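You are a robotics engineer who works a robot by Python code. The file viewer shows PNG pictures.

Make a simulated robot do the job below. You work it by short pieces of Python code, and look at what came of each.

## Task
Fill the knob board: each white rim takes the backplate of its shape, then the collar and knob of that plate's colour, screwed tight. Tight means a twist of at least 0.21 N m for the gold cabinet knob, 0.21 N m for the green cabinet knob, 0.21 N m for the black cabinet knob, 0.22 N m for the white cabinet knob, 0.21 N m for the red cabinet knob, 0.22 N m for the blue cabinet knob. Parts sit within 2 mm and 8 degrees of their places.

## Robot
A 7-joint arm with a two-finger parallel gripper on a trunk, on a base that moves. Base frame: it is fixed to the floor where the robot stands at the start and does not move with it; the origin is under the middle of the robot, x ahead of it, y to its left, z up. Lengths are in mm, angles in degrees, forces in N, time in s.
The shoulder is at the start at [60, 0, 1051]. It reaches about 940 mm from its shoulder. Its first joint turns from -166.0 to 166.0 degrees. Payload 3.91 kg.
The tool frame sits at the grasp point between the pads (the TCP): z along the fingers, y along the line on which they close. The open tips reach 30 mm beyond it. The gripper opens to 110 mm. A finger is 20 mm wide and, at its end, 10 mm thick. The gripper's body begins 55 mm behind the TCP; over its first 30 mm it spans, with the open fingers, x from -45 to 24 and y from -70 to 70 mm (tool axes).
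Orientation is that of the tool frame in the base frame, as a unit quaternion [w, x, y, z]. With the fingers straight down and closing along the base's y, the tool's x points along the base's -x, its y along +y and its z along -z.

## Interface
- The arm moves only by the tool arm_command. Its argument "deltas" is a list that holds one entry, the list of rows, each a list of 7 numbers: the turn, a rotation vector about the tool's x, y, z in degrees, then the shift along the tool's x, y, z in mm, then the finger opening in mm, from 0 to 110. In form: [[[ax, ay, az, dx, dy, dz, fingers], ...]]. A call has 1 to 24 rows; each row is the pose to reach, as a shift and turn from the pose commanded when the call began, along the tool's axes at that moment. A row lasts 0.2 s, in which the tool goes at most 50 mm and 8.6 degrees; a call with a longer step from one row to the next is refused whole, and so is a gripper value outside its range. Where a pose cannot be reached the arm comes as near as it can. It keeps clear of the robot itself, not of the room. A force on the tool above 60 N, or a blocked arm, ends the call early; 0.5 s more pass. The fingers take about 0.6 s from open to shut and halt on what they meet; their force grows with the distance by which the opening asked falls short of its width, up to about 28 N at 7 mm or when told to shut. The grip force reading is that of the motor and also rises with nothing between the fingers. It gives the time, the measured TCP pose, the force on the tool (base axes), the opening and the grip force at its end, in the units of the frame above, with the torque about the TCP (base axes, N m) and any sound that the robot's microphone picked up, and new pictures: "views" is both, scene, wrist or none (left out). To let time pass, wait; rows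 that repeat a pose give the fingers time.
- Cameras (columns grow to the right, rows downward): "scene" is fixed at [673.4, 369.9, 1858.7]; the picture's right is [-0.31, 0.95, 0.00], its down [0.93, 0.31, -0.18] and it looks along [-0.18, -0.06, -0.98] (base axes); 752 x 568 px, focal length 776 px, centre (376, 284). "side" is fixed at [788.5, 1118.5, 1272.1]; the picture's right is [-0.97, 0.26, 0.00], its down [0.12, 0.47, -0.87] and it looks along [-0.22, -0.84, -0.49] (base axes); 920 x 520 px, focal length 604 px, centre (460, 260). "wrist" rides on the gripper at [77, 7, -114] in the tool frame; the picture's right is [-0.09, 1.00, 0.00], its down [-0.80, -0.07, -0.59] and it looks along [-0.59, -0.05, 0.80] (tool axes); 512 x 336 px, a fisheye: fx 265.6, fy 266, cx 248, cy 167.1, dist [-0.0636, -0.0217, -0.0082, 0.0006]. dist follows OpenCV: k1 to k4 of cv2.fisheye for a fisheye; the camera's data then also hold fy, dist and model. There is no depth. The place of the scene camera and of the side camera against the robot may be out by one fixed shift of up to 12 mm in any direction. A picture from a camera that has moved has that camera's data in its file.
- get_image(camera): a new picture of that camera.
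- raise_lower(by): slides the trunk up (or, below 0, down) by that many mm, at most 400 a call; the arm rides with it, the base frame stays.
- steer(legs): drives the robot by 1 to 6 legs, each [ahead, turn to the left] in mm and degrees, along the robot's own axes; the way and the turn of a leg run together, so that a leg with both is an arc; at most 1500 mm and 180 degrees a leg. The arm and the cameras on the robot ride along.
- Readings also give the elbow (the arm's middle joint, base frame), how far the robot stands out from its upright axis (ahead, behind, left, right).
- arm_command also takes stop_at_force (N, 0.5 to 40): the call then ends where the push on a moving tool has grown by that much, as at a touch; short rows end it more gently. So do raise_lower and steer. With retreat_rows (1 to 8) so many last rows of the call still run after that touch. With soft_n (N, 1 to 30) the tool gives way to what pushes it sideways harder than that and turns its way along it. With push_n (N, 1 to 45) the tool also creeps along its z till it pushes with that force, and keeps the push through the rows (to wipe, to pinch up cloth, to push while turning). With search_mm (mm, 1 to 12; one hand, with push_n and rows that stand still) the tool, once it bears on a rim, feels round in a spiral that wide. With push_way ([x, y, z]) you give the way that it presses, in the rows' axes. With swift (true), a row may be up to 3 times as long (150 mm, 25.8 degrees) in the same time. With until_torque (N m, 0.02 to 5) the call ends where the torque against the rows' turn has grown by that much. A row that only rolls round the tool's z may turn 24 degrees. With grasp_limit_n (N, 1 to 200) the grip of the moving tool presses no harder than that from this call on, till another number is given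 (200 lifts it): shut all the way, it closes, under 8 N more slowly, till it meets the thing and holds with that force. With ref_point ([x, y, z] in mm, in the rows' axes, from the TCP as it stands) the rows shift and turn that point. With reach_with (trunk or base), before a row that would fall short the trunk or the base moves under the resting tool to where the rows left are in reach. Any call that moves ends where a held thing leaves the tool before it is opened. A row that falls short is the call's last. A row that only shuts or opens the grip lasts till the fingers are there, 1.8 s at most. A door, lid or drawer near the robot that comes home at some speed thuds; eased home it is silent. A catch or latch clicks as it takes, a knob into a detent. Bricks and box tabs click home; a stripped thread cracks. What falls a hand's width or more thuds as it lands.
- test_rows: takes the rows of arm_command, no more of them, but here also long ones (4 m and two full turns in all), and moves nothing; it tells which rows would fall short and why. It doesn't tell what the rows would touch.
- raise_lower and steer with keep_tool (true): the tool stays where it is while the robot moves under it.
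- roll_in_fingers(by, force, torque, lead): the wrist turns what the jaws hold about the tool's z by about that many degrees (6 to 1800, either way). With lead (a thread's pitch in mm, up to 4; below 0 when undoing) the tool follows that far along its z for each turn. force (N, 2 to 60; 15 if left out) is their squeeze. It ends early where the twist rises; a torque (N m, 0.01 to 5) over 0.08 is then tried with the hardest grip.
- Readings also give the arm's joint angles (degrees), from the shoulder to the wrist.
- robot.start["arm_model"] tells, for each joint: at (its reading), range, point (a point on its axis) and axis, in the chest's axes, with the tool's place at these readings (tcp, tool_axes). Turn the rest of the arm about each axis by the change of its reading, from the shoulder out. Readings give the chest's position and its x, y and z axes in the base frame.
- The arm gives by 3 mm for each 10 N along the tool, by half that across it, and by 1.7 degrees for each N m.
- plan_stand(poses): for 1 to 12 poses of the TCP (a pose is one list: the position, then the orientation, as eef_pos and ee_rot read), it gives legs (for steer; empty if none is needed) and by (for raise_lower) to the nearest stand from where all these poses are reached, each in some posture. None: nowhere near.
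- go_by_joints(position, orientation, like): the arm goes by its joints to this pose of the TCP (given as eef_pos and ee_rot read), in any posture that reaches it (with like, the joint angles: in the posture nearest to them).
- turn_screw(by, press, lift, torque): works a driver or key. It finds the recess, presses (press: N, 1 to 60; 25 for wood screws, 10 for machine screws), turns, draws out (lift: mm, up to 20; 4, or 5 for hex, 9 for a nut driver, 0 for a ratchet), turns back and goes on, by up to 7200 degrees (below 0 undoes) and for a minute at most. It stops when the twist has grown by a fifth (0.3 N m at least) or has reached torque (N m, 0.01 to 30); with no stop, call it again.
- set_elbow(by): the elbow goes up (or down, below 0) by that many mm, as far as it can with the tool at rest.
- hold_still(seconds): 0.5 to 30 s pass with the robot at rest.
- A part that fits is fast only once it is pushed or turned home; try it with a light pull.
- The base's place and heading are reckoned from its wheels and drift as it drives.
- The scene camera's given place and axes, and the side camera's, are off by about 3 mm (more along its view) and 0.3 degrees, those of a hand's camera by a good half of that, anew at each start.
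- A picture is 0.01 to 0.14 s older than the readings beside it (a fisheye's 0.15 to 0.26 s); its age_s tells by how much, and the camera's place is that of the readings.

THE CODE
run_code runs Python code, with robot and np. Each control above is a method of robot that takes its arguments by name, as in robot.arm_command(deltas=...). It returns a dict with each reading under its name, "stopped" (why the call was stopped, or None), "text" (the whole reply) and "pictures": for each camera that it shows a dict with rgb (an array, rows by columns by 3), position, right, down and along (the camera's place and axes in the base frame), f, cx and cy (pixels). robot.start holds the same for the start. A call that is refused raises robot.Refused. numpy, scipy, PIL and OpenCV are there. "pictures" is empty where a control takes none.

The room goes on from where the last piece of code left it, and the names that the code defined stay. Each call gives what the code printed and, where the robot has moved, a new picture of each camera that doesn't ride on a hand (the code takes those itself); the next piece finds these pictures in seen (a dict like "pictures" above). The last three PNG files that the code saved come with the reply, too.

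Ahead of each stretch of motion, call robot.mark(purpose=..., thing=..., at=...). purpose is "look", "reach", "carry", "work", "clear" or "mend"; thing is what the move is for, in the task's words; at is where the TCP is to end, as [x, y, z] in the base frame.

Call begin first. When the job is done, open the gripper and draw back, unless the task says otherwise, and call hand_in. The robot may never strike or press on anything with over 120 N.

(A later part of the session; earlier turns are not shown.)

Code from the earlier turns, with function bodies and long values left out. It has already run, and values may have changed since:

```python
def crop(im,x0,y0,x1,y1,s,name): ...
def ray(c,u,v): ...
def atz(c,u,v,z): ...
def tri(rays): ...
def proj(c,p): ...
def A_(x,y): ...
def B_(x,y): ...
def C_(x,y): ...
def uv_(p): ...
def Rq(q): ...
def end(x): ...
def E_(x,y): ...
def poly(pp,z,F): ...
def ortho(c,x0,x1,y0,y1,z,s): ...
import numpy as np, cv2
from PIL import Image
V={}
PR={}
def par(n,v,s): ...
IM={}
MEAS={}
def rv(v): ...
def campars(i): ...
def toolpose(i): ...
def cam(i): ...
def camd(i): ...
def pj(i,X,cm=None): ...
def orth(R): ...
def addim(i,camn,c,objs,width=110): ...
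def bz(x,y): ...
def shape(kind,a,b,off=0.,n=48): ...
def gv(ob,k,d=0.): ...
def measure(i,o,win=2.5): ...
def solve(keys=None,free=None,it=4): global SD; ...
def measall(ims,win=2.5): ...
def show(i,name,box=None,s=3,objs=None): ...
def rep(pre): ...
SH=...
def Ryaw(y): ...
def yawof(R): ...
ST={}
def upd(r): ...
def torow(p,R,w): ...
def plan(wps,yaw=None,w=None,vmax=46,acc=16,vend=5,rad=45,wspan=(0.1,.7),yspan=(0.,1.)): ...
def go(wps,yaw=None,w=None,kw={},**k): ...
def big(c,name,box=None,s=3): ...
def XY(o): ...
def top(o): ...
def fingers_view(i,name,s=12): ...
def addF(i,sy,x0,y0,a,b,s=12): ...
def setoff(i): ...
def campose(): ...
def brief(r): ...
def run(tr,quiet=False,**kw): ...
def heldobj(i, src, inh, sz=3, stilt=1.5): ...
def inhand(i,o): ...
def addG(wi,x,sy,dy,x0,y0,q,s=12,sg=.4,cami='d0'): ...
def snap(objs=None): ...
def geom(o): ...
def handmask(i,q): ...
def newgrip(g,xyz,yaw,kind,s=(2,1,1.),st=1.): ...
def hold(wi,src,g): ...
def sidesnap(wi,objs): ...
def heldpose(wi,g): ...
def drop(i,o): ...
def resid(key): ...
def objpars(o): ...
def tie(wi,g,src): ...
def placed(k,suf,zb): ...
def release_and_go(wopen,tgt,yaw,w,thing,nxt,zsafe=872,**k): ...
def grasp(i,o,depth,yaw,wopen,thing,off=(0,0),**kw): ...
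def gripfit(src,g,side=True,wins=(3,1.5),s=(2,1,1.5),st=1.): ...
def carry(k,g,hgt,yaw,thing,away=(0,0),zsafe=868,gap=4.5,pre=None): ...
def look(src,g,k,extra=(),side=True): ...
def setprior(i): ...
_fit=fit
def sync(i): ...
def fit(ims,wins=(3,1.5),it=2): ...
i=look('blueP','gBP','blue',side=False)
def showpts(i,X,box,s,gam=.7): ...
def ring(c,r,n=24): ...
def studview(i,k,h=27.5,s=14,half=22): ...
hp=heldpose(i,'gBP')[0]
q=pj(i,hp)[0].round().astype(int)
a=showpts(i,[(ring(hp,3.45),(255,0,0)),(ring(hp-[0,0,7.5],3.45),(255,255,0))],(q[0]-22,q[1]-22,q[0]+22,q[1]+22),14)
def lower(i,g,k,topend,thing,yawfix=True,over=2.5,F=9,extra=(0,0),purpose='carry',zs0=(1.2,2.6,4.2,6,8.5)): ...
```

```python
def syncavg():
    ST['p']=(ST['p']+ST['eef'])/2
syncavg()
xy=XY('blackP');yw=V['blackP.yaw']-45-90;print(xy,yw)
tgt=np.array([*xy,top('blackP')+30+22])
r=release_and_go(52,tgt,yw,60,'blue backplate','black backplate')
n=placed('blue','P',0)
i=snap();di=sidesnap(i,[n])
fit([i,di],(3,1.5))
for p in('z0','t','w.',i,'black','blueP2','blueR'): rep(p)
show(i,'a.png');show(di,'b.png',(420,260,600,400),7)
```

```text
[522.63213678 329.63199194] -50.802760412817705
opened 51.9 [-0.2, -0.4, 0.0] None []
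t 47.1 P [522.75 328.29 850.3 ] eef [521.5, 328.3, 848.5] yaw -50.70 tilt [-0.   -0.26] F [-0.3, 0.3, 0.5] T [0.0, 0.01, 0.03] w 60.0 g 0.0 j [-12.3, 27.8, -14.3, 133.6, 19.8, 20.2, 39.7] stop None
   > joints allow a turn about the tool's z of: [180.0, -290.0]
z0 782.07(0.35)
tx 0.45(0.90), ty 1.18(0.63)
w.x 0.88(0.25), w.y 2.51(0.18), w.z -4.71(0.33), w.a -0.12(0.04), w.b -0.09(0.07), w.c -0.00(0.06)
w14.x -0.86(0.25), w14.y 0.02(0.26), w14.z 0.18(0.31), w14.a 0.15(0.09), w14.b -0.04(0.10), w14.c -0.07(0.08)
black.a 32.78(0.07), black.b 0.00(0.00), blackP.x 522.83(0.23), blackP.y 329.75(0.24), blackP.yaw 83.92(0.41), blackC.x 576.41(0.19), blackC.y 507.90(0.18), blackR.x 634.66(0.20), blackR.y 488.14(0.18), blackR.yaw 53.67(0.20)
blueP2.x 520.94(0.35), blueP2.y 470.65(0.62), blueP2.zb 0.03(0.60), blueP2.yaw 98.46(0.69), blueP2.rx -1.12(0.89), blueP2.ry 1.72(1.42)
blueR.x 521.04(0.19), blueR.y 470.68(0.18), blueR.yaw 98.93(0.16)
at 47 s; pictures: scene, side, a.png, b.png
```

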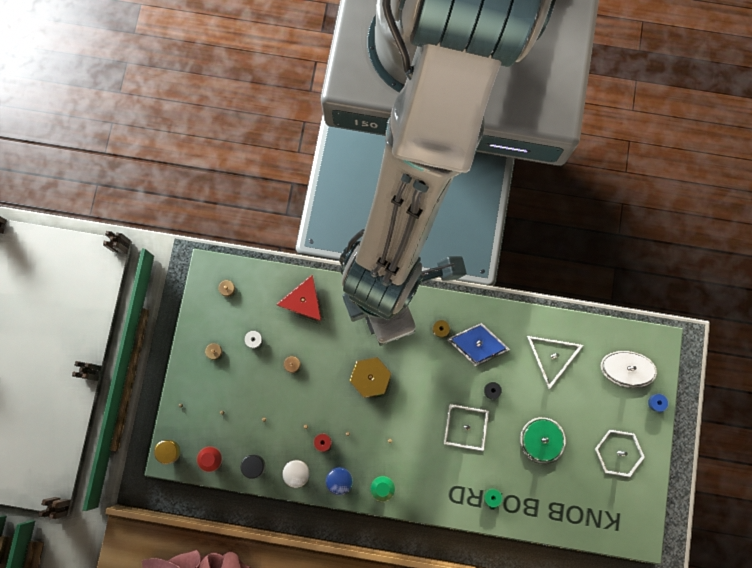

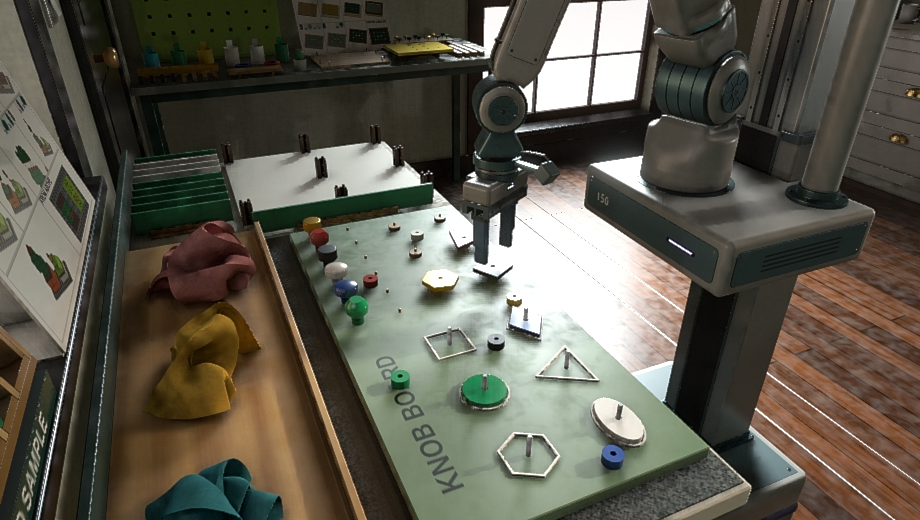

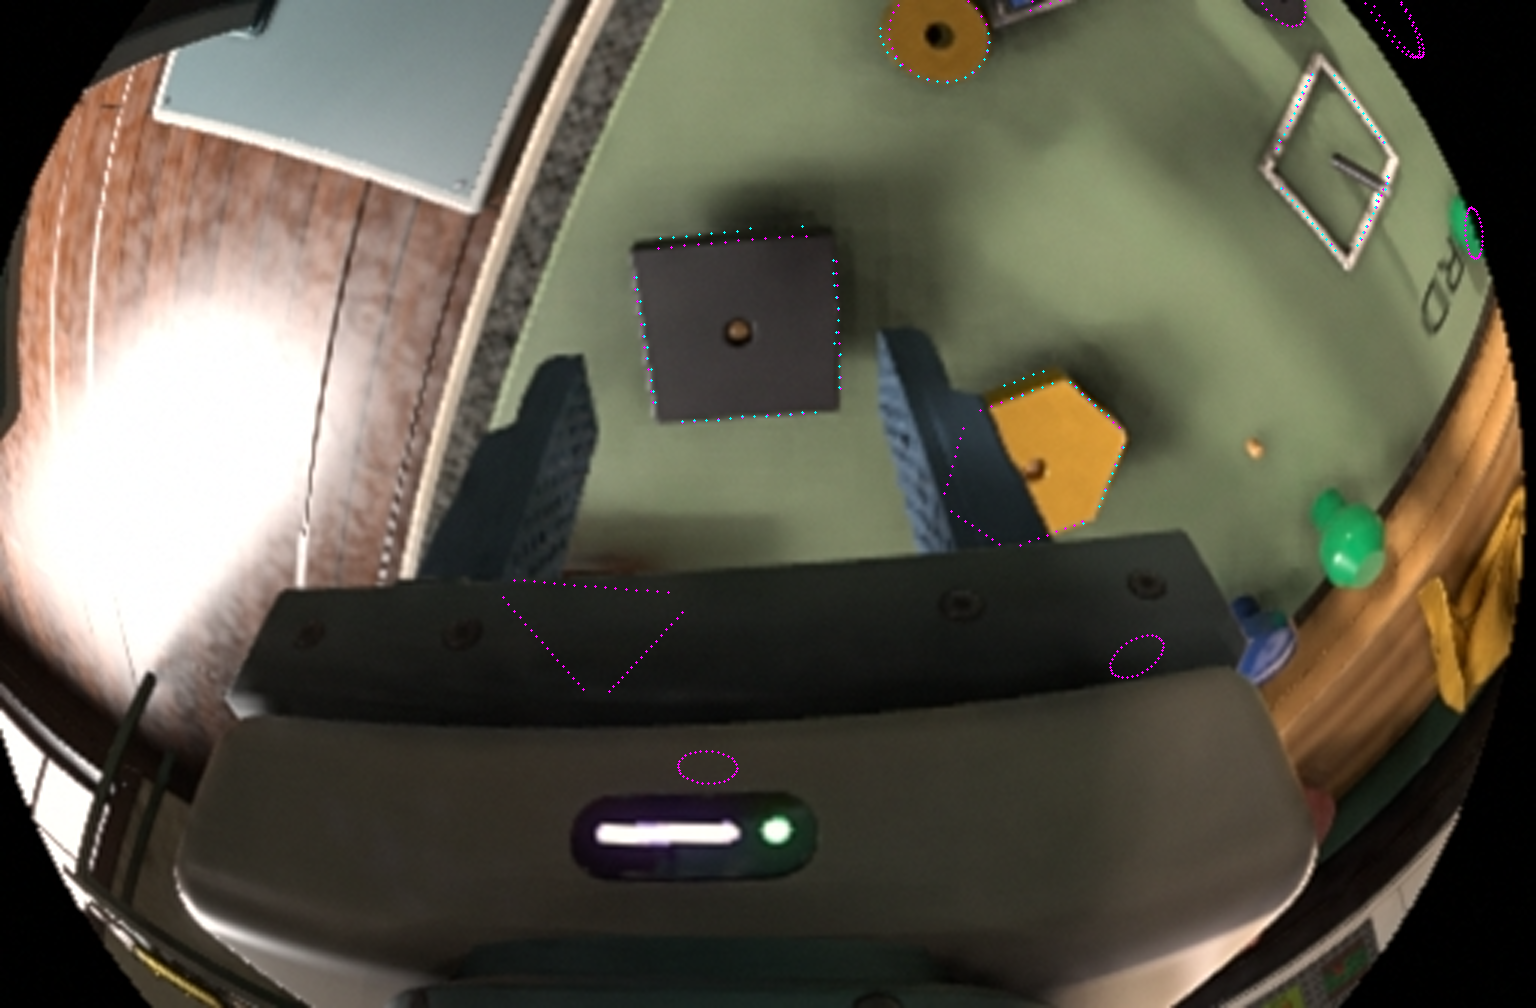

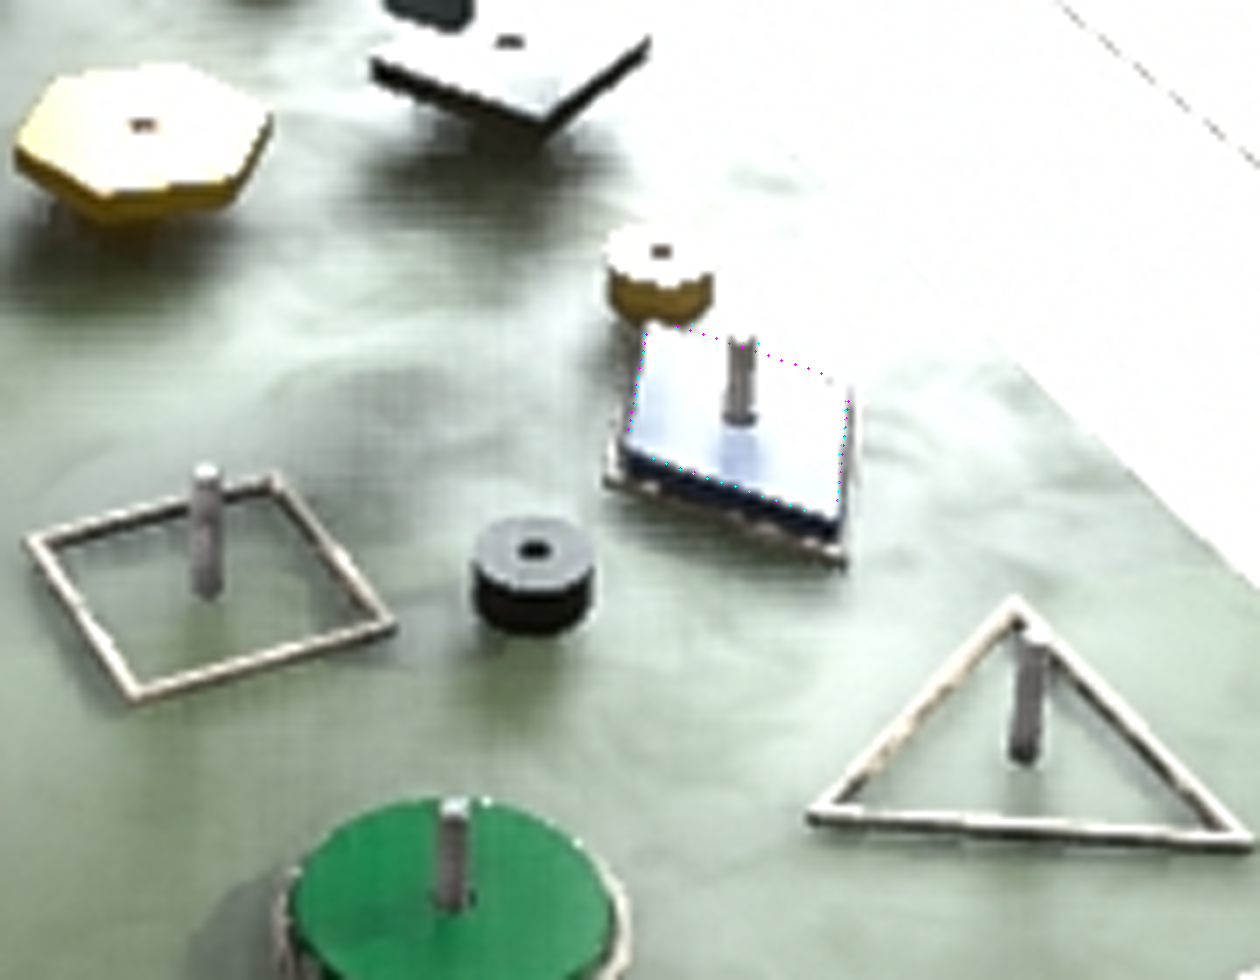

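```python
r=grasp(i,'blackP',5.2,V['blackP.yaw']-135,56,'black backplate')
i=gripfit('blackP','gKP',st=.4)
show(i,'c.png',(160,60,340,190),7)
def holeview(i,g,h,name=None):
    hp=heldpose(i,g)[0];q=pj(i,hp)[0].round().astype(int)
    a=showpts(i,[(ring(hp,3.5),(255,0,0)),(ring(hp-[0,0,h],3.5),(255,255,0))],(q[0]-22,q[1]-22,q[0]+22,q[1]+22),14)
    if name: Image.fromarray(a).save(name)
    return a
if r['stopped'] is None and 44<r['width']<48:
    y=V['blackR.yaw']-V['gKP.yaw'];y=(y+45)%90-45;print('yaw',y)
    r=carry('black','gKP',V['pl.h'],y,'black backplate',gap=3.5)
    i=look('blackP','gKP','black');holeview(i,'gKP',7.5,'c.png')
```

```text
target [522.8 329.8 822. ] 6
t 49.3 P [521.4  331.54 820.15] eef [523.4, 330.8, 820.1] yaw -51.22 tilt [-0.14  0.13] F [0.1, -0.7, 0.4] T [0.01, 0.0, -0.01] w 46.3 g 28.0 j [-10.3, 32.5, -11.5, 133.0, 22.0, 16.4, 38.7] stop None
   > joints allow a turn about the tool's z of: [180.0, -300.0]
gKP.x -1.52(0.29), gKP.y 0.39(0.42), gKP.z 22.71(0.46), gKP.yaw 134.69(0.67), gKP.rx 0.05(0.39), gKP.ry 0.10(0.35)
w15.x 1.00(0.27), w15.y -0.50(0.24), w15.z -0.23(0.31), w15.a -0.01(0.09), w15.b -0.00(0.10), w15.c -0.10(0.09)
yaw 9.014018073415599
rows 14 target [633.2 487.5 843.7]
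t 52.4 P [634.07 488.63 844.07] eef [632.5, 486.0, 843.1] yaw 9.14 tilt [-0.04 -0.06] F [0.2, -0.3, -1.2] T [-0.02, -0.02, 0.0] w 46.3 g 27.8 j [-17.6, 41.1, -2.2, 103.7, 2.4, 35.2, 12.9] stop None
   > joints allow a turn about the tool's z of: [210.0, -230.0]
gKP.x -1.39(0.23), gKP.y 0.28(0.33), gKP.z 22.53(0.40), gKP.yaw 134.68(0.47), gKP.rx 0.11(0.37), gKP.ry 0.24(0.32)
w16.x -0.50(0.17), w16.y -0.46(0.18), w16.z 0.54(0.18), w16.a 0.05(0.06), w16.b 0.01(0.10), w16.c 0.07(0.06)
blackR.x 634.63(0.19), blackR.y 488.06(0.17), blackR.yaw 53.72(0.19)
w.x 0.78(0.24), w.y 2.53(0.17), w.z -4.65(0.32), w.a -0.12(0.04), w.b -0.07(0.06), w.c 0.00(0.05)
to stud [-0.28 -0.62] top over board 40.0 yaw err -90.18
at 52 s; pictures: scene, side, a.png, b.png, c.png
```

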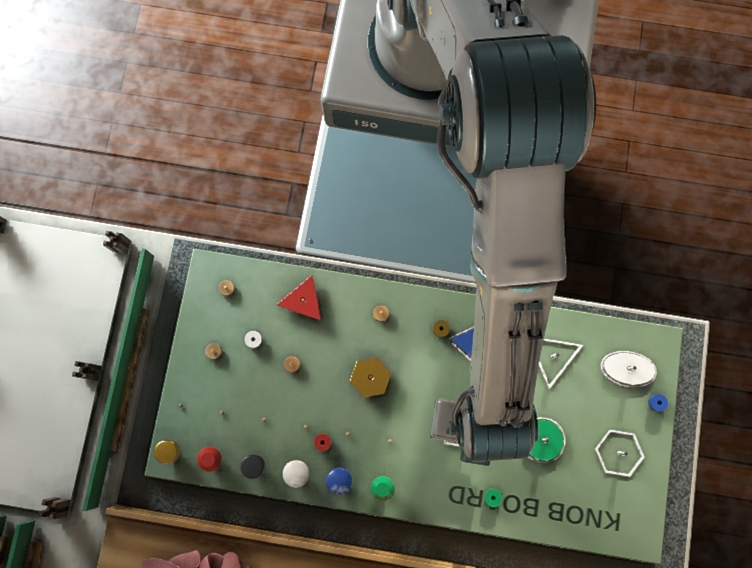

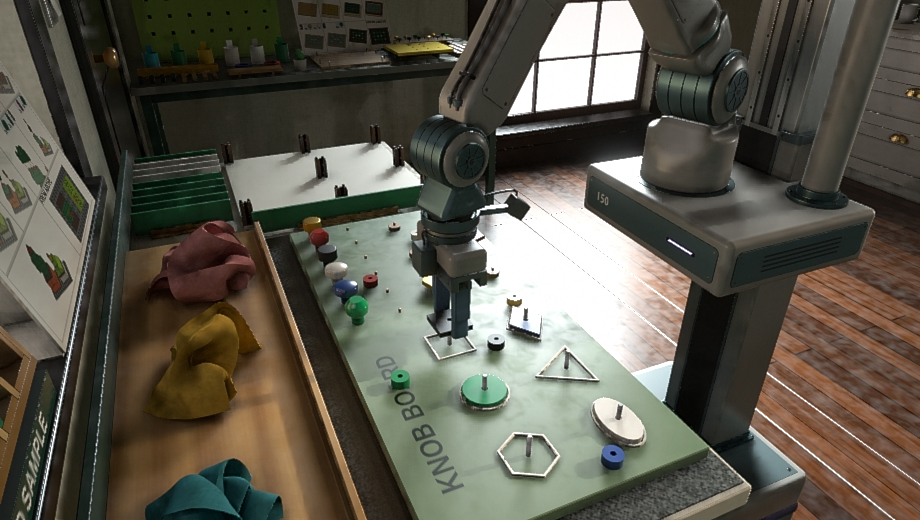

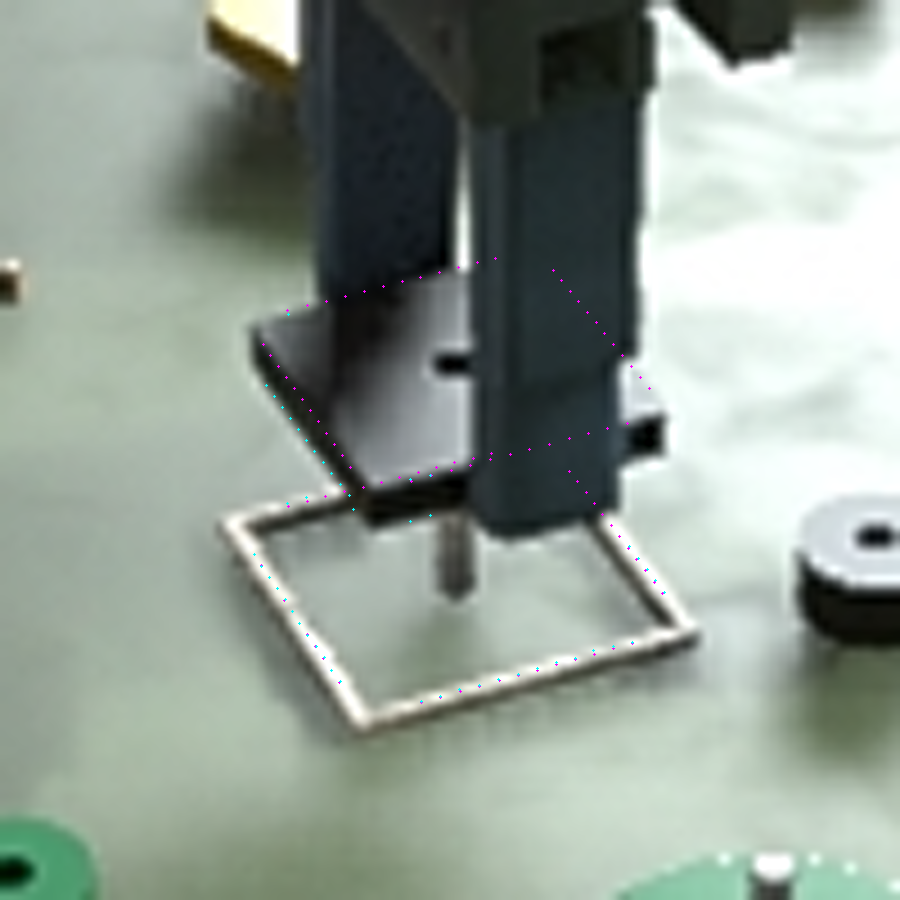

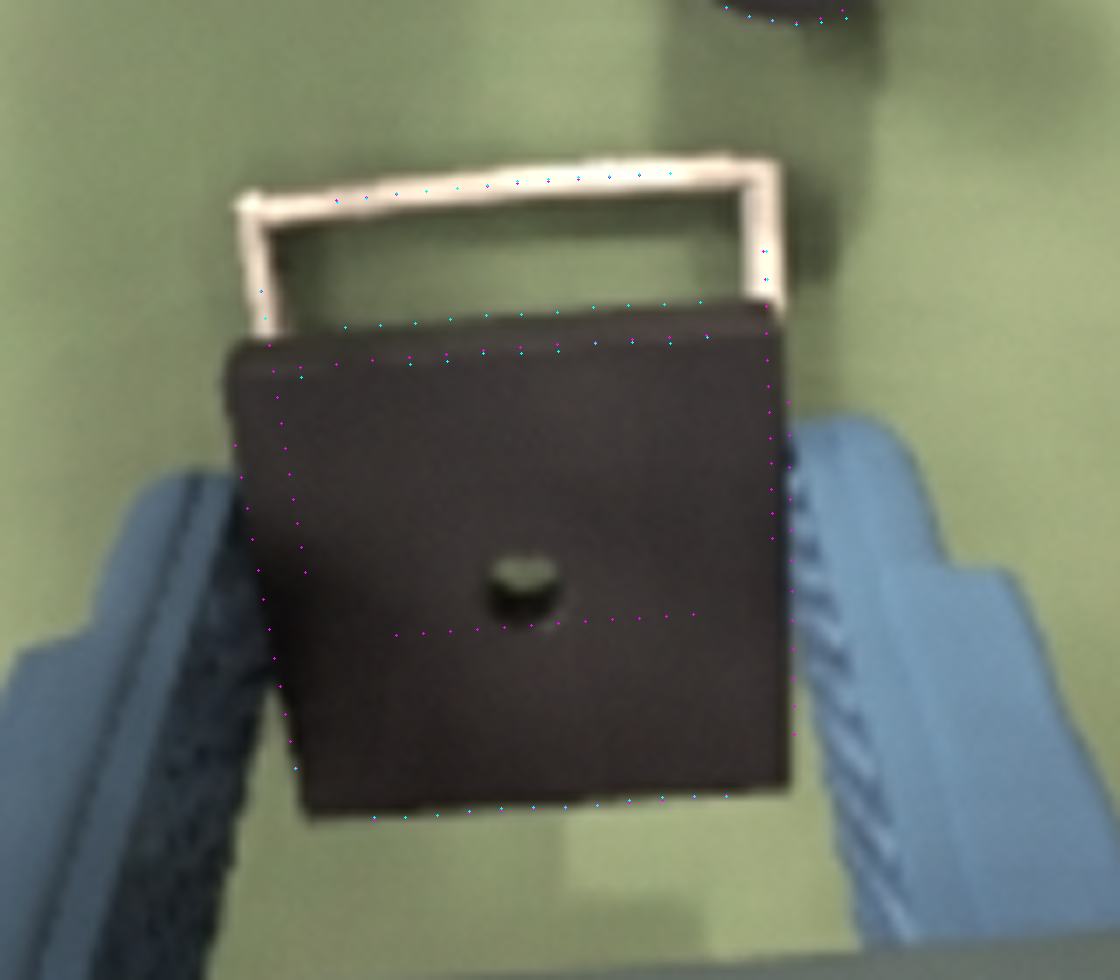

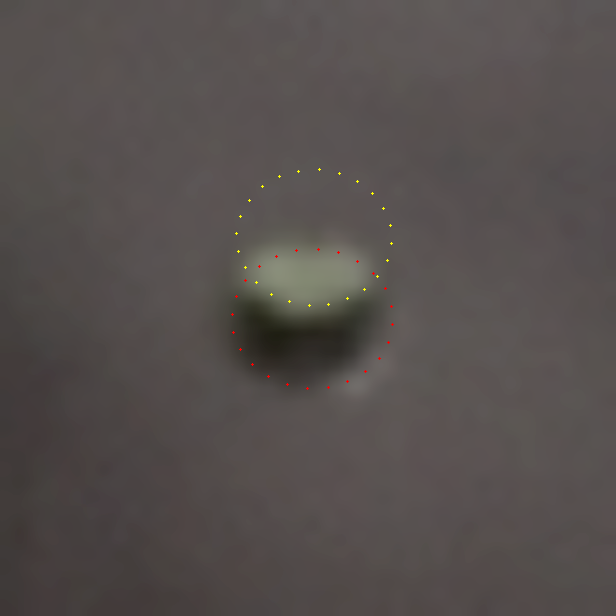

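```python
PR['gKP.y']=(.03,.12);solve(it=1);sync(i)
print(XY('blackR')-heldpose(i,'gKP')[0][:2])
r=lower(i,'gKP','black',max(V['pl.h'],3+30-V['gKP.z']),'black backplate')
big(ST['c'],'a.png',(170,50,330,190),7)
```

```text
[-0.32957655 -0.42444672]
t 55.6 P [632.26 487.75 816.47] eef [633.6, 486.6, 814.5] yaw 9.13 tilt [ 0.03 -0.05] F [0.5, -1.0, 0.2] T [0.03, -0.01, -0.02] w 46.3 g 27.9 j [-17.5, 44.4, -2.0, 103.5, 2.6, 32.2, 12.8] stop stopped in row 12: the force on the tool changed by as much as was asked; the commanded pose now lies on the row's line, as far along as the tool got
   > joints allow a turn about the tool's z of: [210.0, -240.0]
   > stopped in row 12: the force on the tool changed by as much as was asked; the commanded pose now lies on the row's line, as far along as the tool got
went down 28.1 of 29.6
at 56 s; pictures: scene, side, a.png
```

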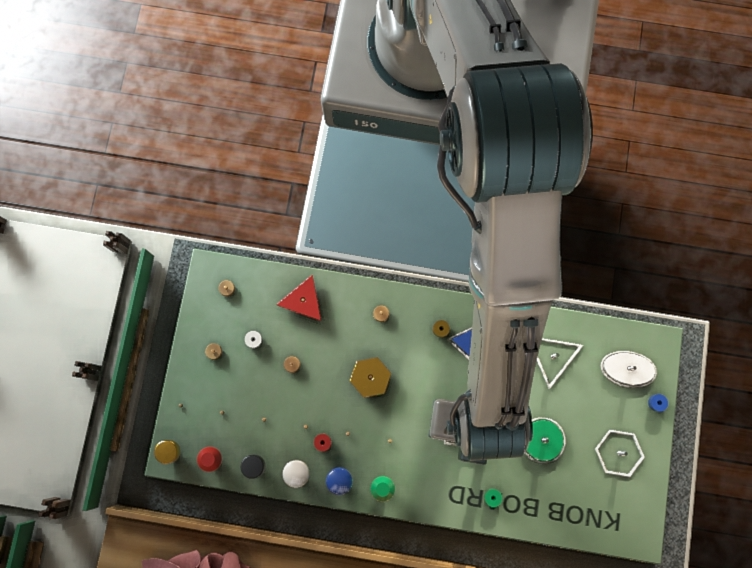

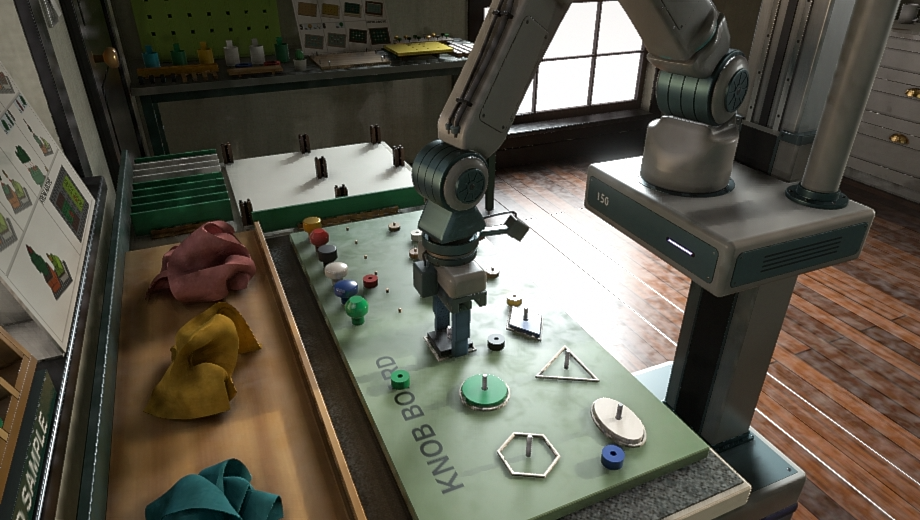

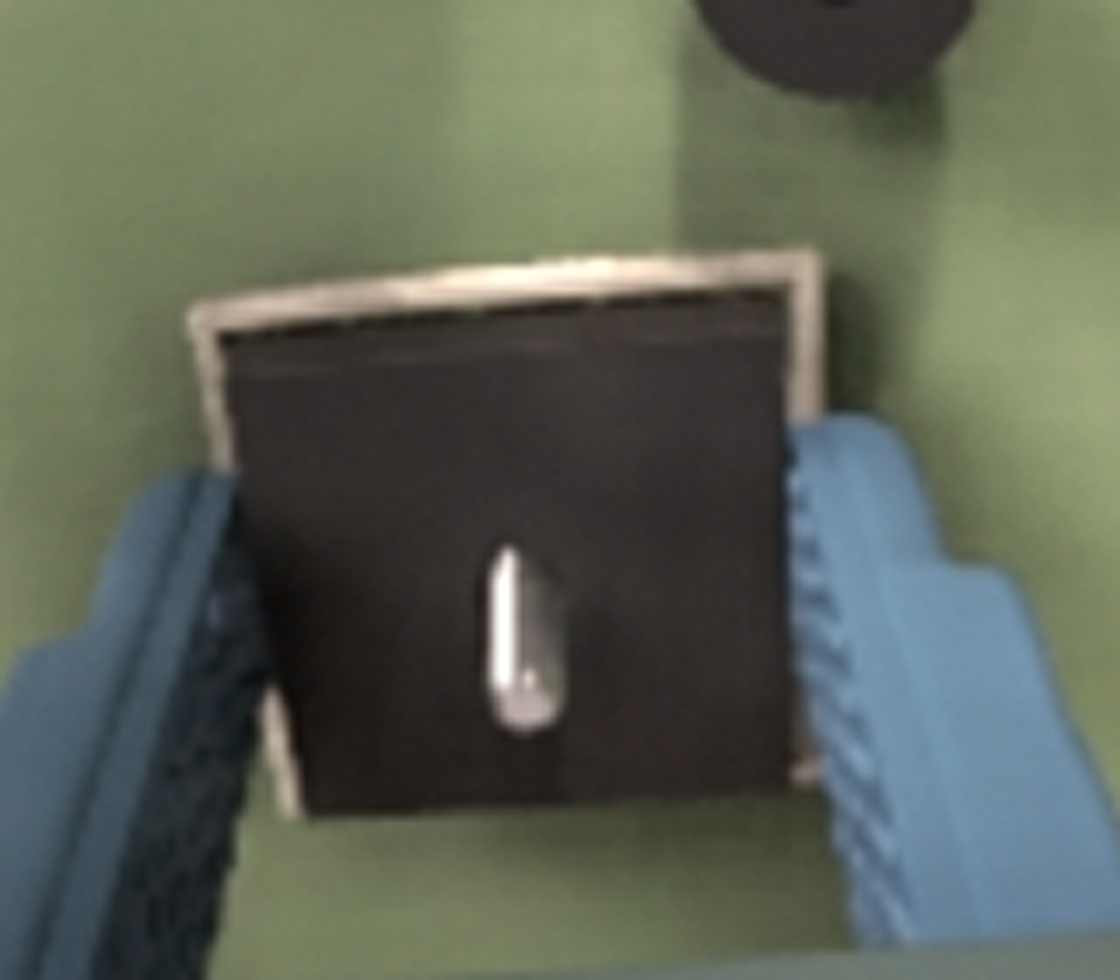

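```python
syncavg()
yw=V['redP.yaw']-90;offy=-(V['red.a']/4-.2)
xy=XY('redP')-(Ryaw(yw)@np.array([0,offy,0]))[:2];print(xy,yw)
tgt=np.array([*xy,top('redP')+30+22])
r=release_and_go(56,tgt,yw,70,'black backplate','red backplate')
n=placed('black','P',0)
i=snap();di=sidesnap(i,[n])
fit([i,di],(3,1.5))
for p in('z0','t','w.',i,'red','blackP2','blackR'): rep(p)
show(i,'a.png');show(di,'b.png',(400,280,580,420),7)
```

```text
[544.47334763 229.26784662] -31.13944605968411
opened 56.5 [-0.3, -0.1, 0.3] None []
t 58.8 P [543.61 230.34 850.83] eef [543.1, 229.7, 848.4] yaw -31.02 tilt [0.05 0.21] F [0.0, 0.2, -0.1] T [-0.01, 0.0, 0.0] w 70.2 g 0.2 j [6.5, 29.4, -10.4, 129.3, 13.1, 22.6, 11.3] stop None
   > joints allow a turn about the tool's z of: [210.0, -260.0]
z0 781.96(0.34)
tx 0.38(0.85), ty 0.94(0.61)
w.x 0.79(0.23), w.y 2.54(0.17), w.z -4.68(0.32), w.a -0.11(0.04), w.b -0.07(0.06), w.c 0.01(0.05)
w17.x 0.19(0.28), w17.y -0.23(0.27), w17.z -0.98(0.31), w17.a -0.02(0.10), w17.b 0.01(0.11), w17.c 0.01(0.11)
red.a 37.49(0.09), red.b 0.00(0.00), redP.x 539.61(0.26), redP.y 221.43(0.26), redP.yaw 58.59(0.28), redC.x 714.81(0.25), redC.y 309.03(0.25), redR.x 504.92(0.19), redR.y 574.50(0.17), redR.yaw 8.68(0.15)
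blackP2.x 634.98(0.43), blackP2.y 487.96(0.64), blackP2.zb -0.11(0.55), blackP2.yaw 53.84(1.23), blackP2.rx -0.24(0.58), blackP2.ry -0.19(1.20)
blackR.x 634.58(0.19), blackR.y 488.04(0.17), blackR.yaw 53.71(0.19)
at 59 s; pictures: scene, side, a.png, b.png
```

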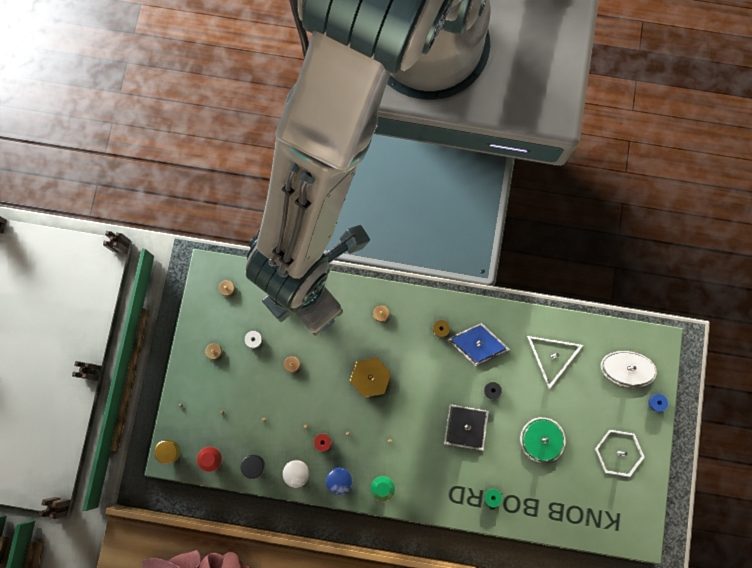

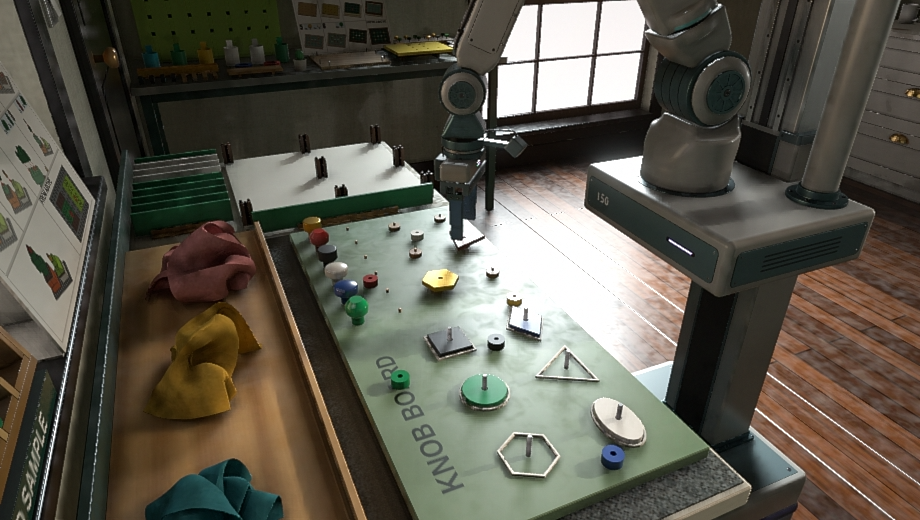

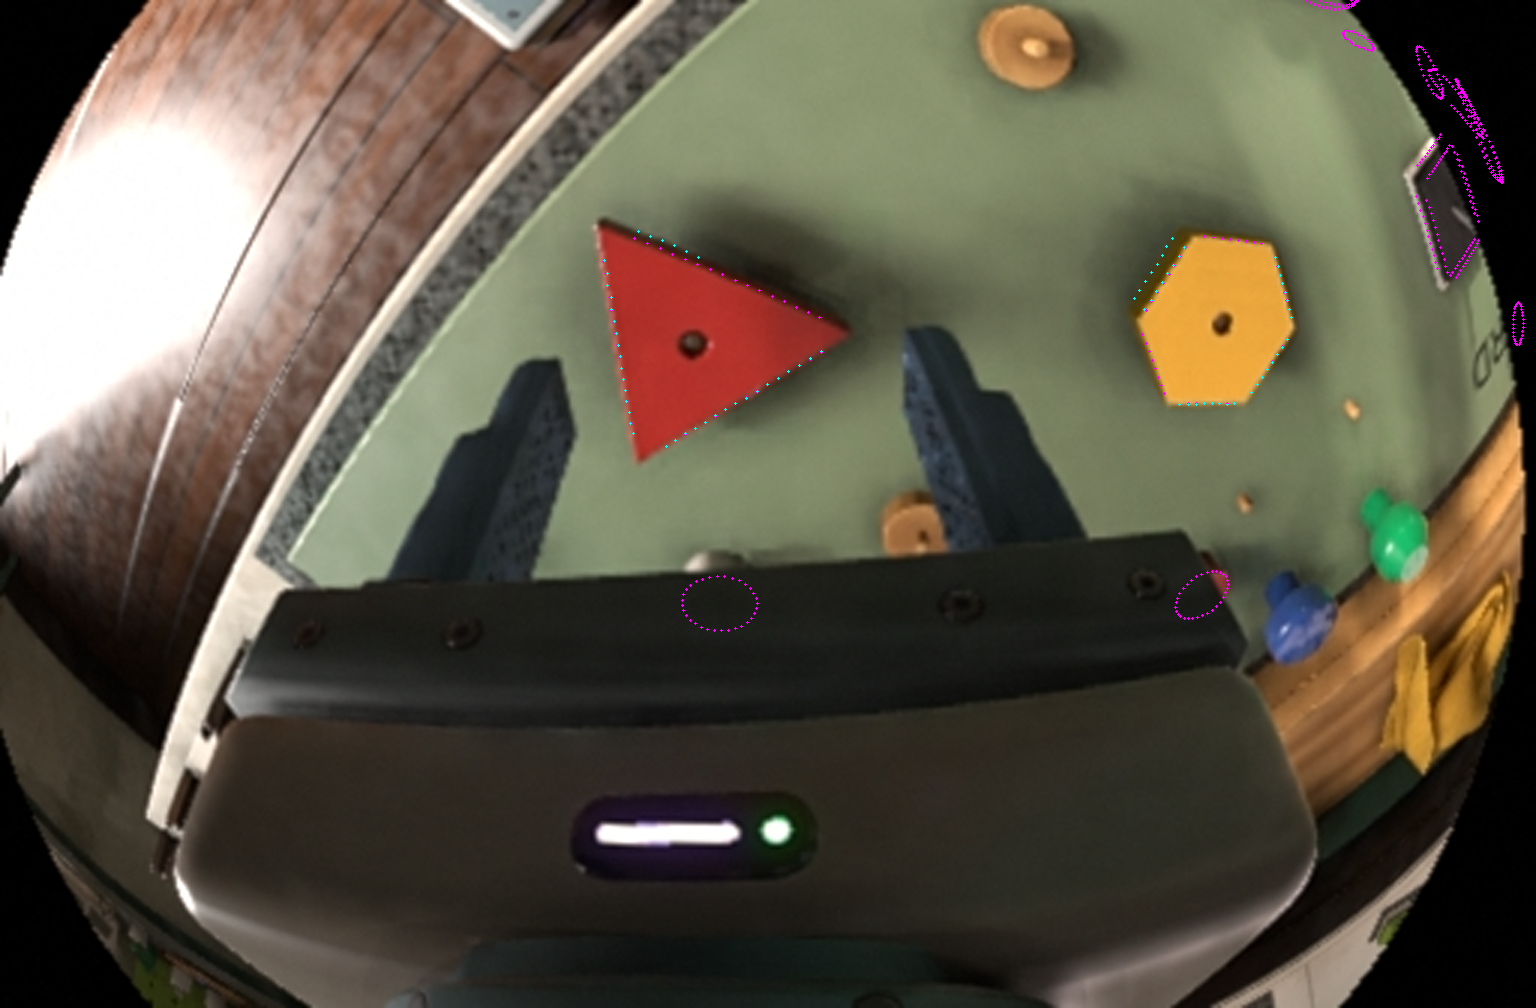

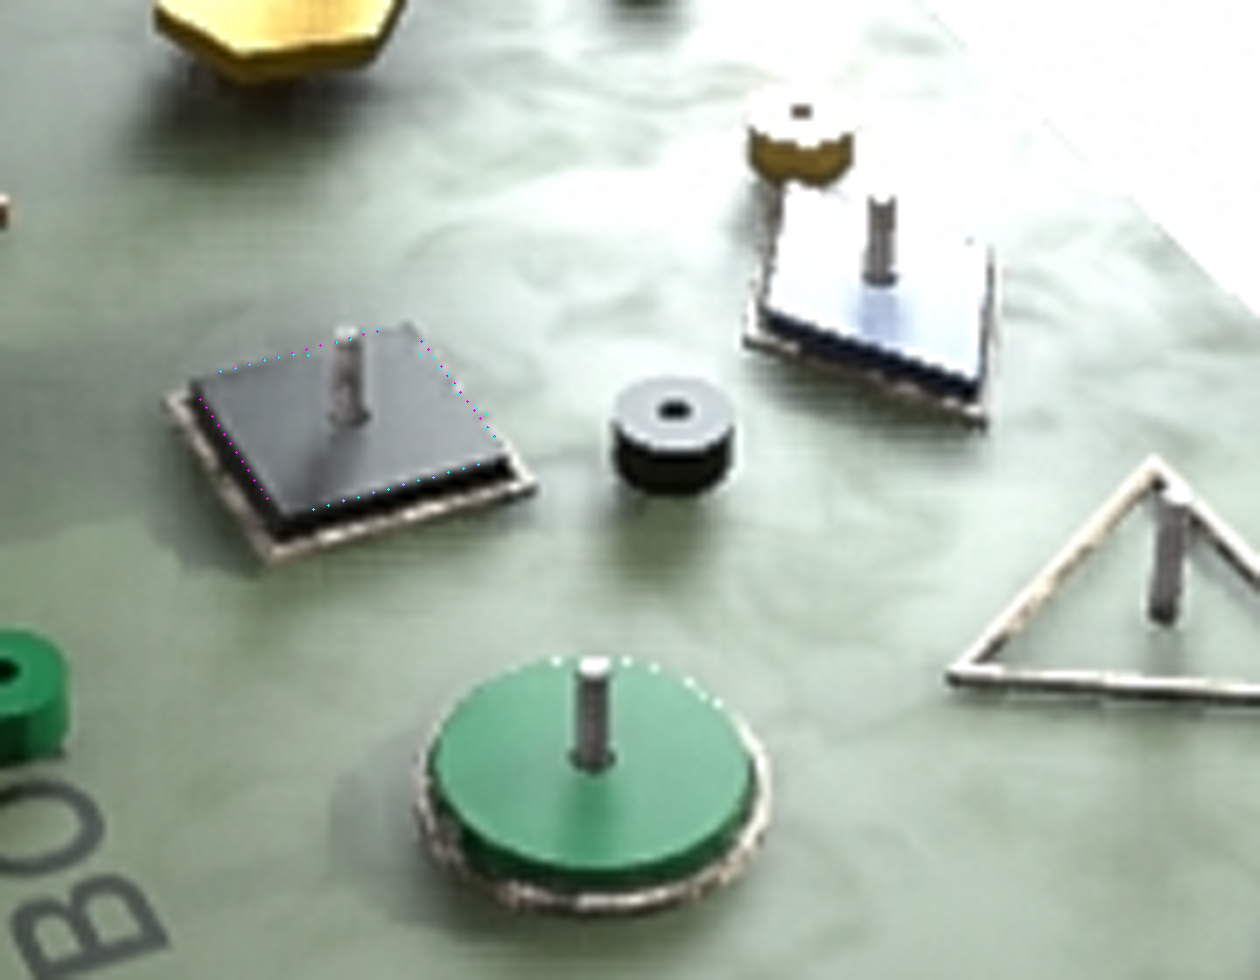

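```python
r=grasp(i,'redP',5.0,V['redP.yaw']-90,66,'red backplate',off=(0,offy))
i=gripfit('redP','gRP',st=.4)
show(i,'c.png',(160,60,340,190),7)
if r['stopped'] is None and 53<r['width']<58:
    y=V['redR.yaw']+120-V['gRP.yaw'];print('yaw',y)
    r=carry('red','gRP',V['pl.h'],y,'red backplate',gap=3.5)
    i=look('redP','gRP','red');holeview(i,'gRP',7.5,'c.png')
```

```text
target [544.4 229.3 822. ] 6
t 60.9 P [546.16 228.56 822.48] eef [544.9, 228.3, 822.6] yaw -31.82 tilt [-0.06 -0.03] F [-0.2, -0.4, 0.2] T [-0.01, 0.03, 0.02] w 56.1 g 28.1 j [8.4, 33.4, -8.4, 129.2, 14.8, 18.2, 10.3] stop None
   > joints allow a turn about the tool's z of: [210.0, -260.0]
gRP.x 2.37(0.30), gRP.y -9.26(0.23), gRP.z 24.80(0.50), gRP.yaw 90.05(0.43), gRP.rx 0.01(0.39), gRP.ry 0.07(0.40)
w18.x -1.26(0.38), w18.y -0.33(0.32), w18.z -0.58(0.37), w18.a -0.11(0.11), w18.b 0.13(0.11), w18.c 0.28(0.14)
yaw 38.64433155747757
rows 16 target [501.  583.2 845.6]
t 64.6 P [501.07 585.27 845.12] eef [501.8, 584.4, 846.1] yaw 38.30 tilt [-0.08 -0.16] F [-0.2, 0.1, -0.5] T [0.0, 0.03, 0.0] w 56.1 g 28.1 j [-30.4, 35.4, 4.7, 115.8, -5.8, 28.8, 9.1] stop None
   > joints allow a turn about the tool's z of: [220.0, -230.0]
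gRP.x 2.52(0.22), gRP.y -9.58(0.19), gRP.z 25.59(0.38), gRP.yaw 90.25(0.28), gRP.rx -0.21(0.34), gRP.ry 0.09(0.35)
w19.x 0.85(0.21), w19.y -0.79(0.24), w19.z 0.24(0.25), w19.a -0.04(0.08), w19.b -0.05(0.10), w19.c 0.00(0.07)
redR.x 504.92(0.18), redR.y 574.49(0.16), redR.yaw 8.71(0.14)
w.x 0.80(0.23), w.y 2.53(0.16), w.z -4.69(0.30), w.a -0.09(0.04), w.b -0.07(0.06), w.c -0.02(0.05)
to stud [-1.05 -0.86] top over board 37.7 yaw err -119.85
at 65 s; pictures: scene, side, a.png, b.png, c.png
```

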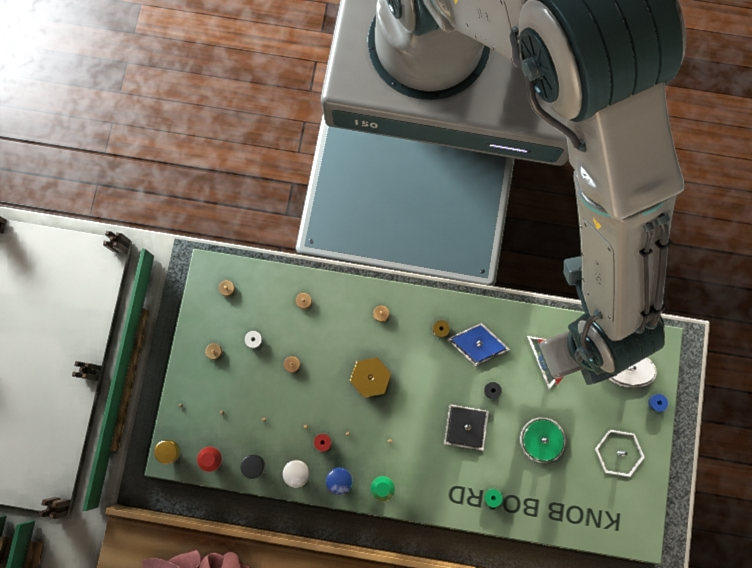

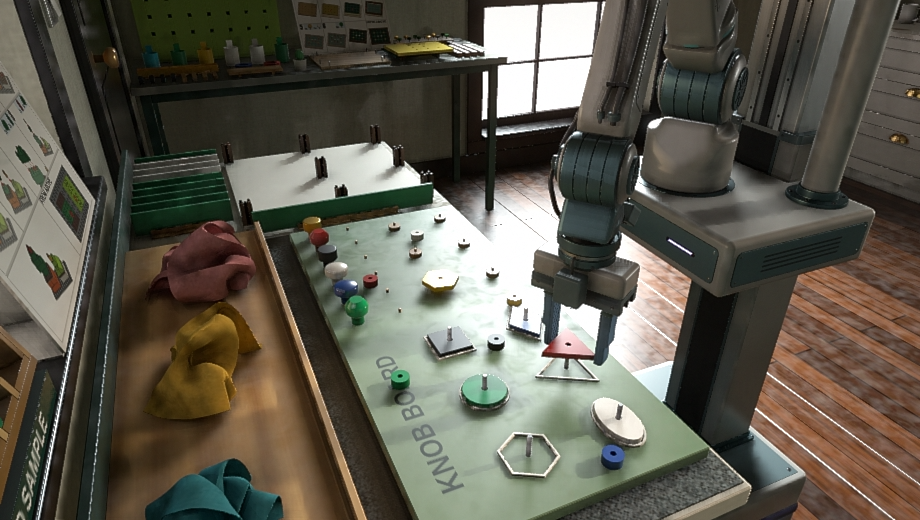

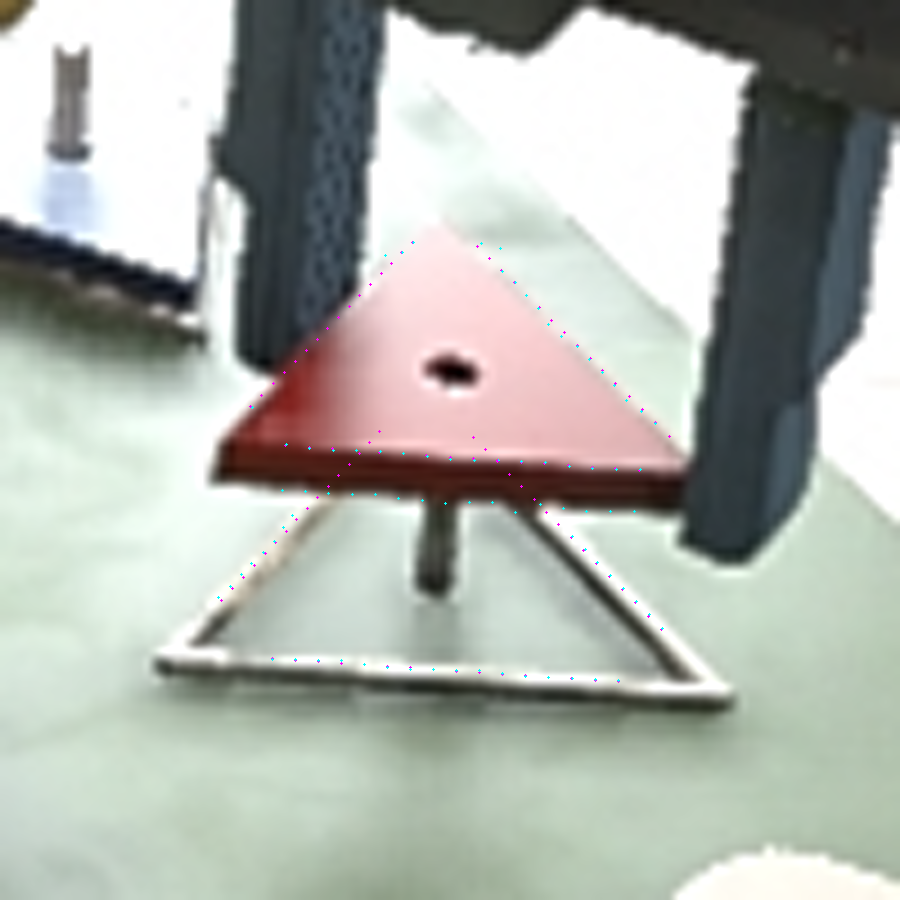

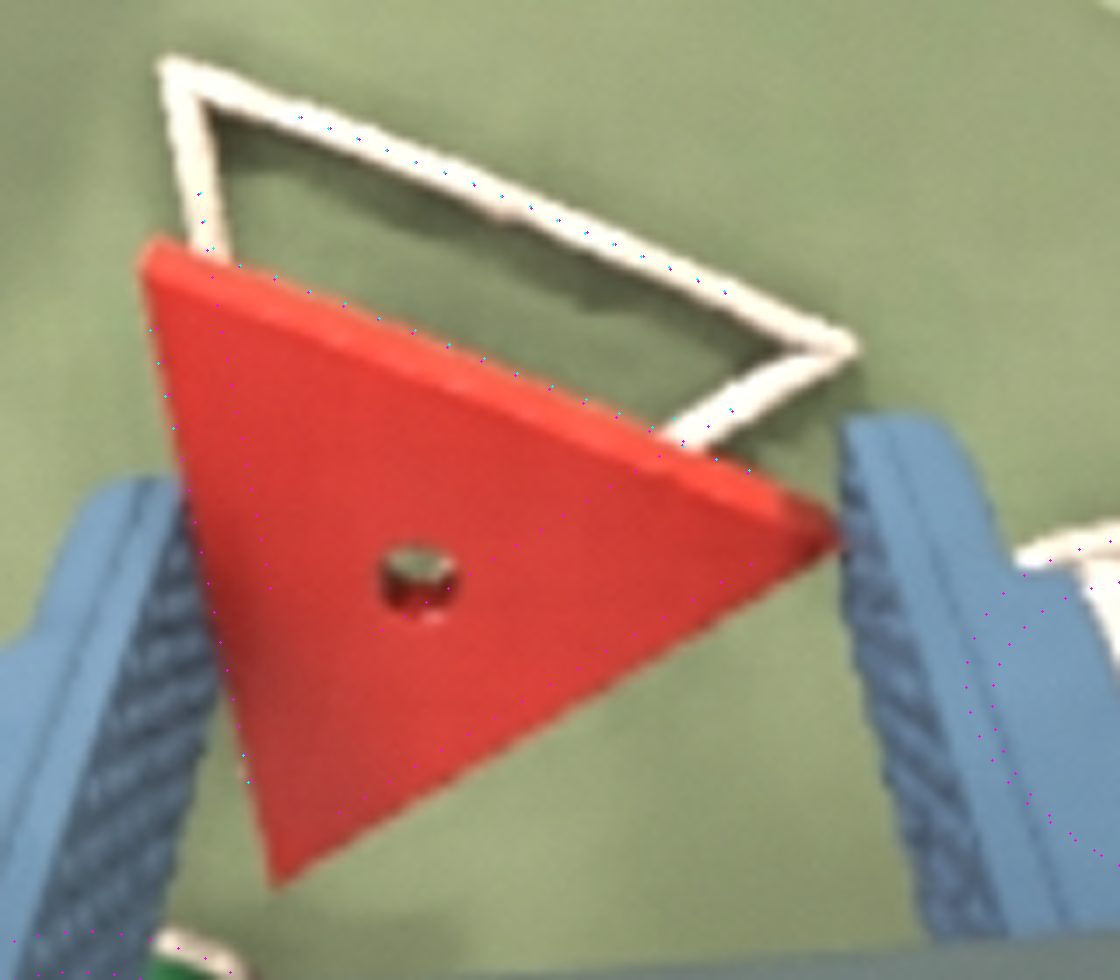

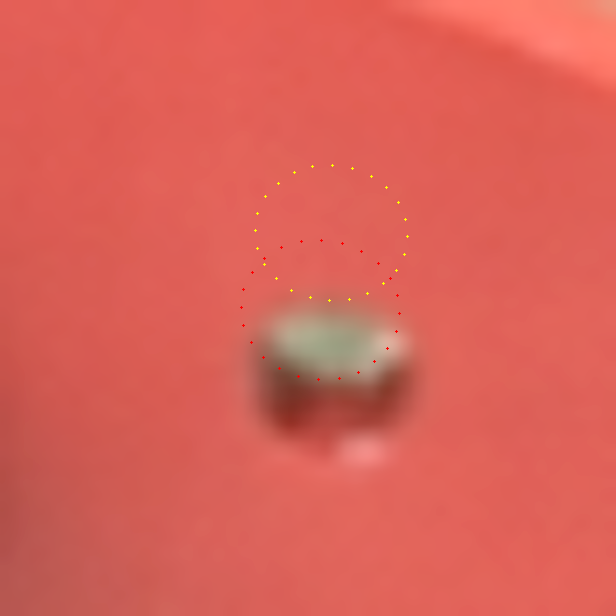

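```python
for k in [k for k in MEAS if k[1].startswith('redP@')]: MEAS.pop(k)
V['gRP.x']=-1.0;V['gRP.y']=-9.3;V['gRP.z']=24.8;PR['gRP.x']=(-1,2);PR['gRP.z']=(24.8,1.5)
solve(it=1)
fit(['w19','d19','w18'],(2,1.5,1.5))
rep('gRP');rep('w18');rep('w19')
hp,hy=heldpose('w19','gRP');print(XY('redR')-hp[:2],hp[2]-bz(*hp[:2]),V['redR.yaw']+120-hy)
Image.fromarray(np.hstack([holeview('w18','gRP',7.5),holeview('w19','gRP',7.5)])).save('c.png')
q=pj('d0',hp)[0].astype(int);show('d19','a.png',(q[0]-50,q[1]-40,q[0]+50,q[1]+60),9);show('w19','b.png',(170,50,330,190),7)
```

```text
gRP.x -0.42(0.19), gRP.y -9.39(0.14), gRP.z 24.21(0.36), gRP.yaw 90.44(0.22), gRP.rx 0.00(0.33), gRP.ry 0.22(0.30)
w18.x -1.24(0.37), w18.y 0.01(0.32), w18.z -1.11(0.27), w18.a -0.08(0.11), w18.b 0.09(0.11), w18.c 0.18(0.15)
w19.x 0.65(0.20), w19.y -0.78(0.24), w19.z 0.71(0.24), w19.a 0.00(0.08), w19.b -0.03(0.10), w19.c 0.02(0.07)
[-3.05171385 -2.8967956 ] 39.62033433199281 -0.05925156591860059
at 65 s; pictures: c.png, a.png, b.png
```

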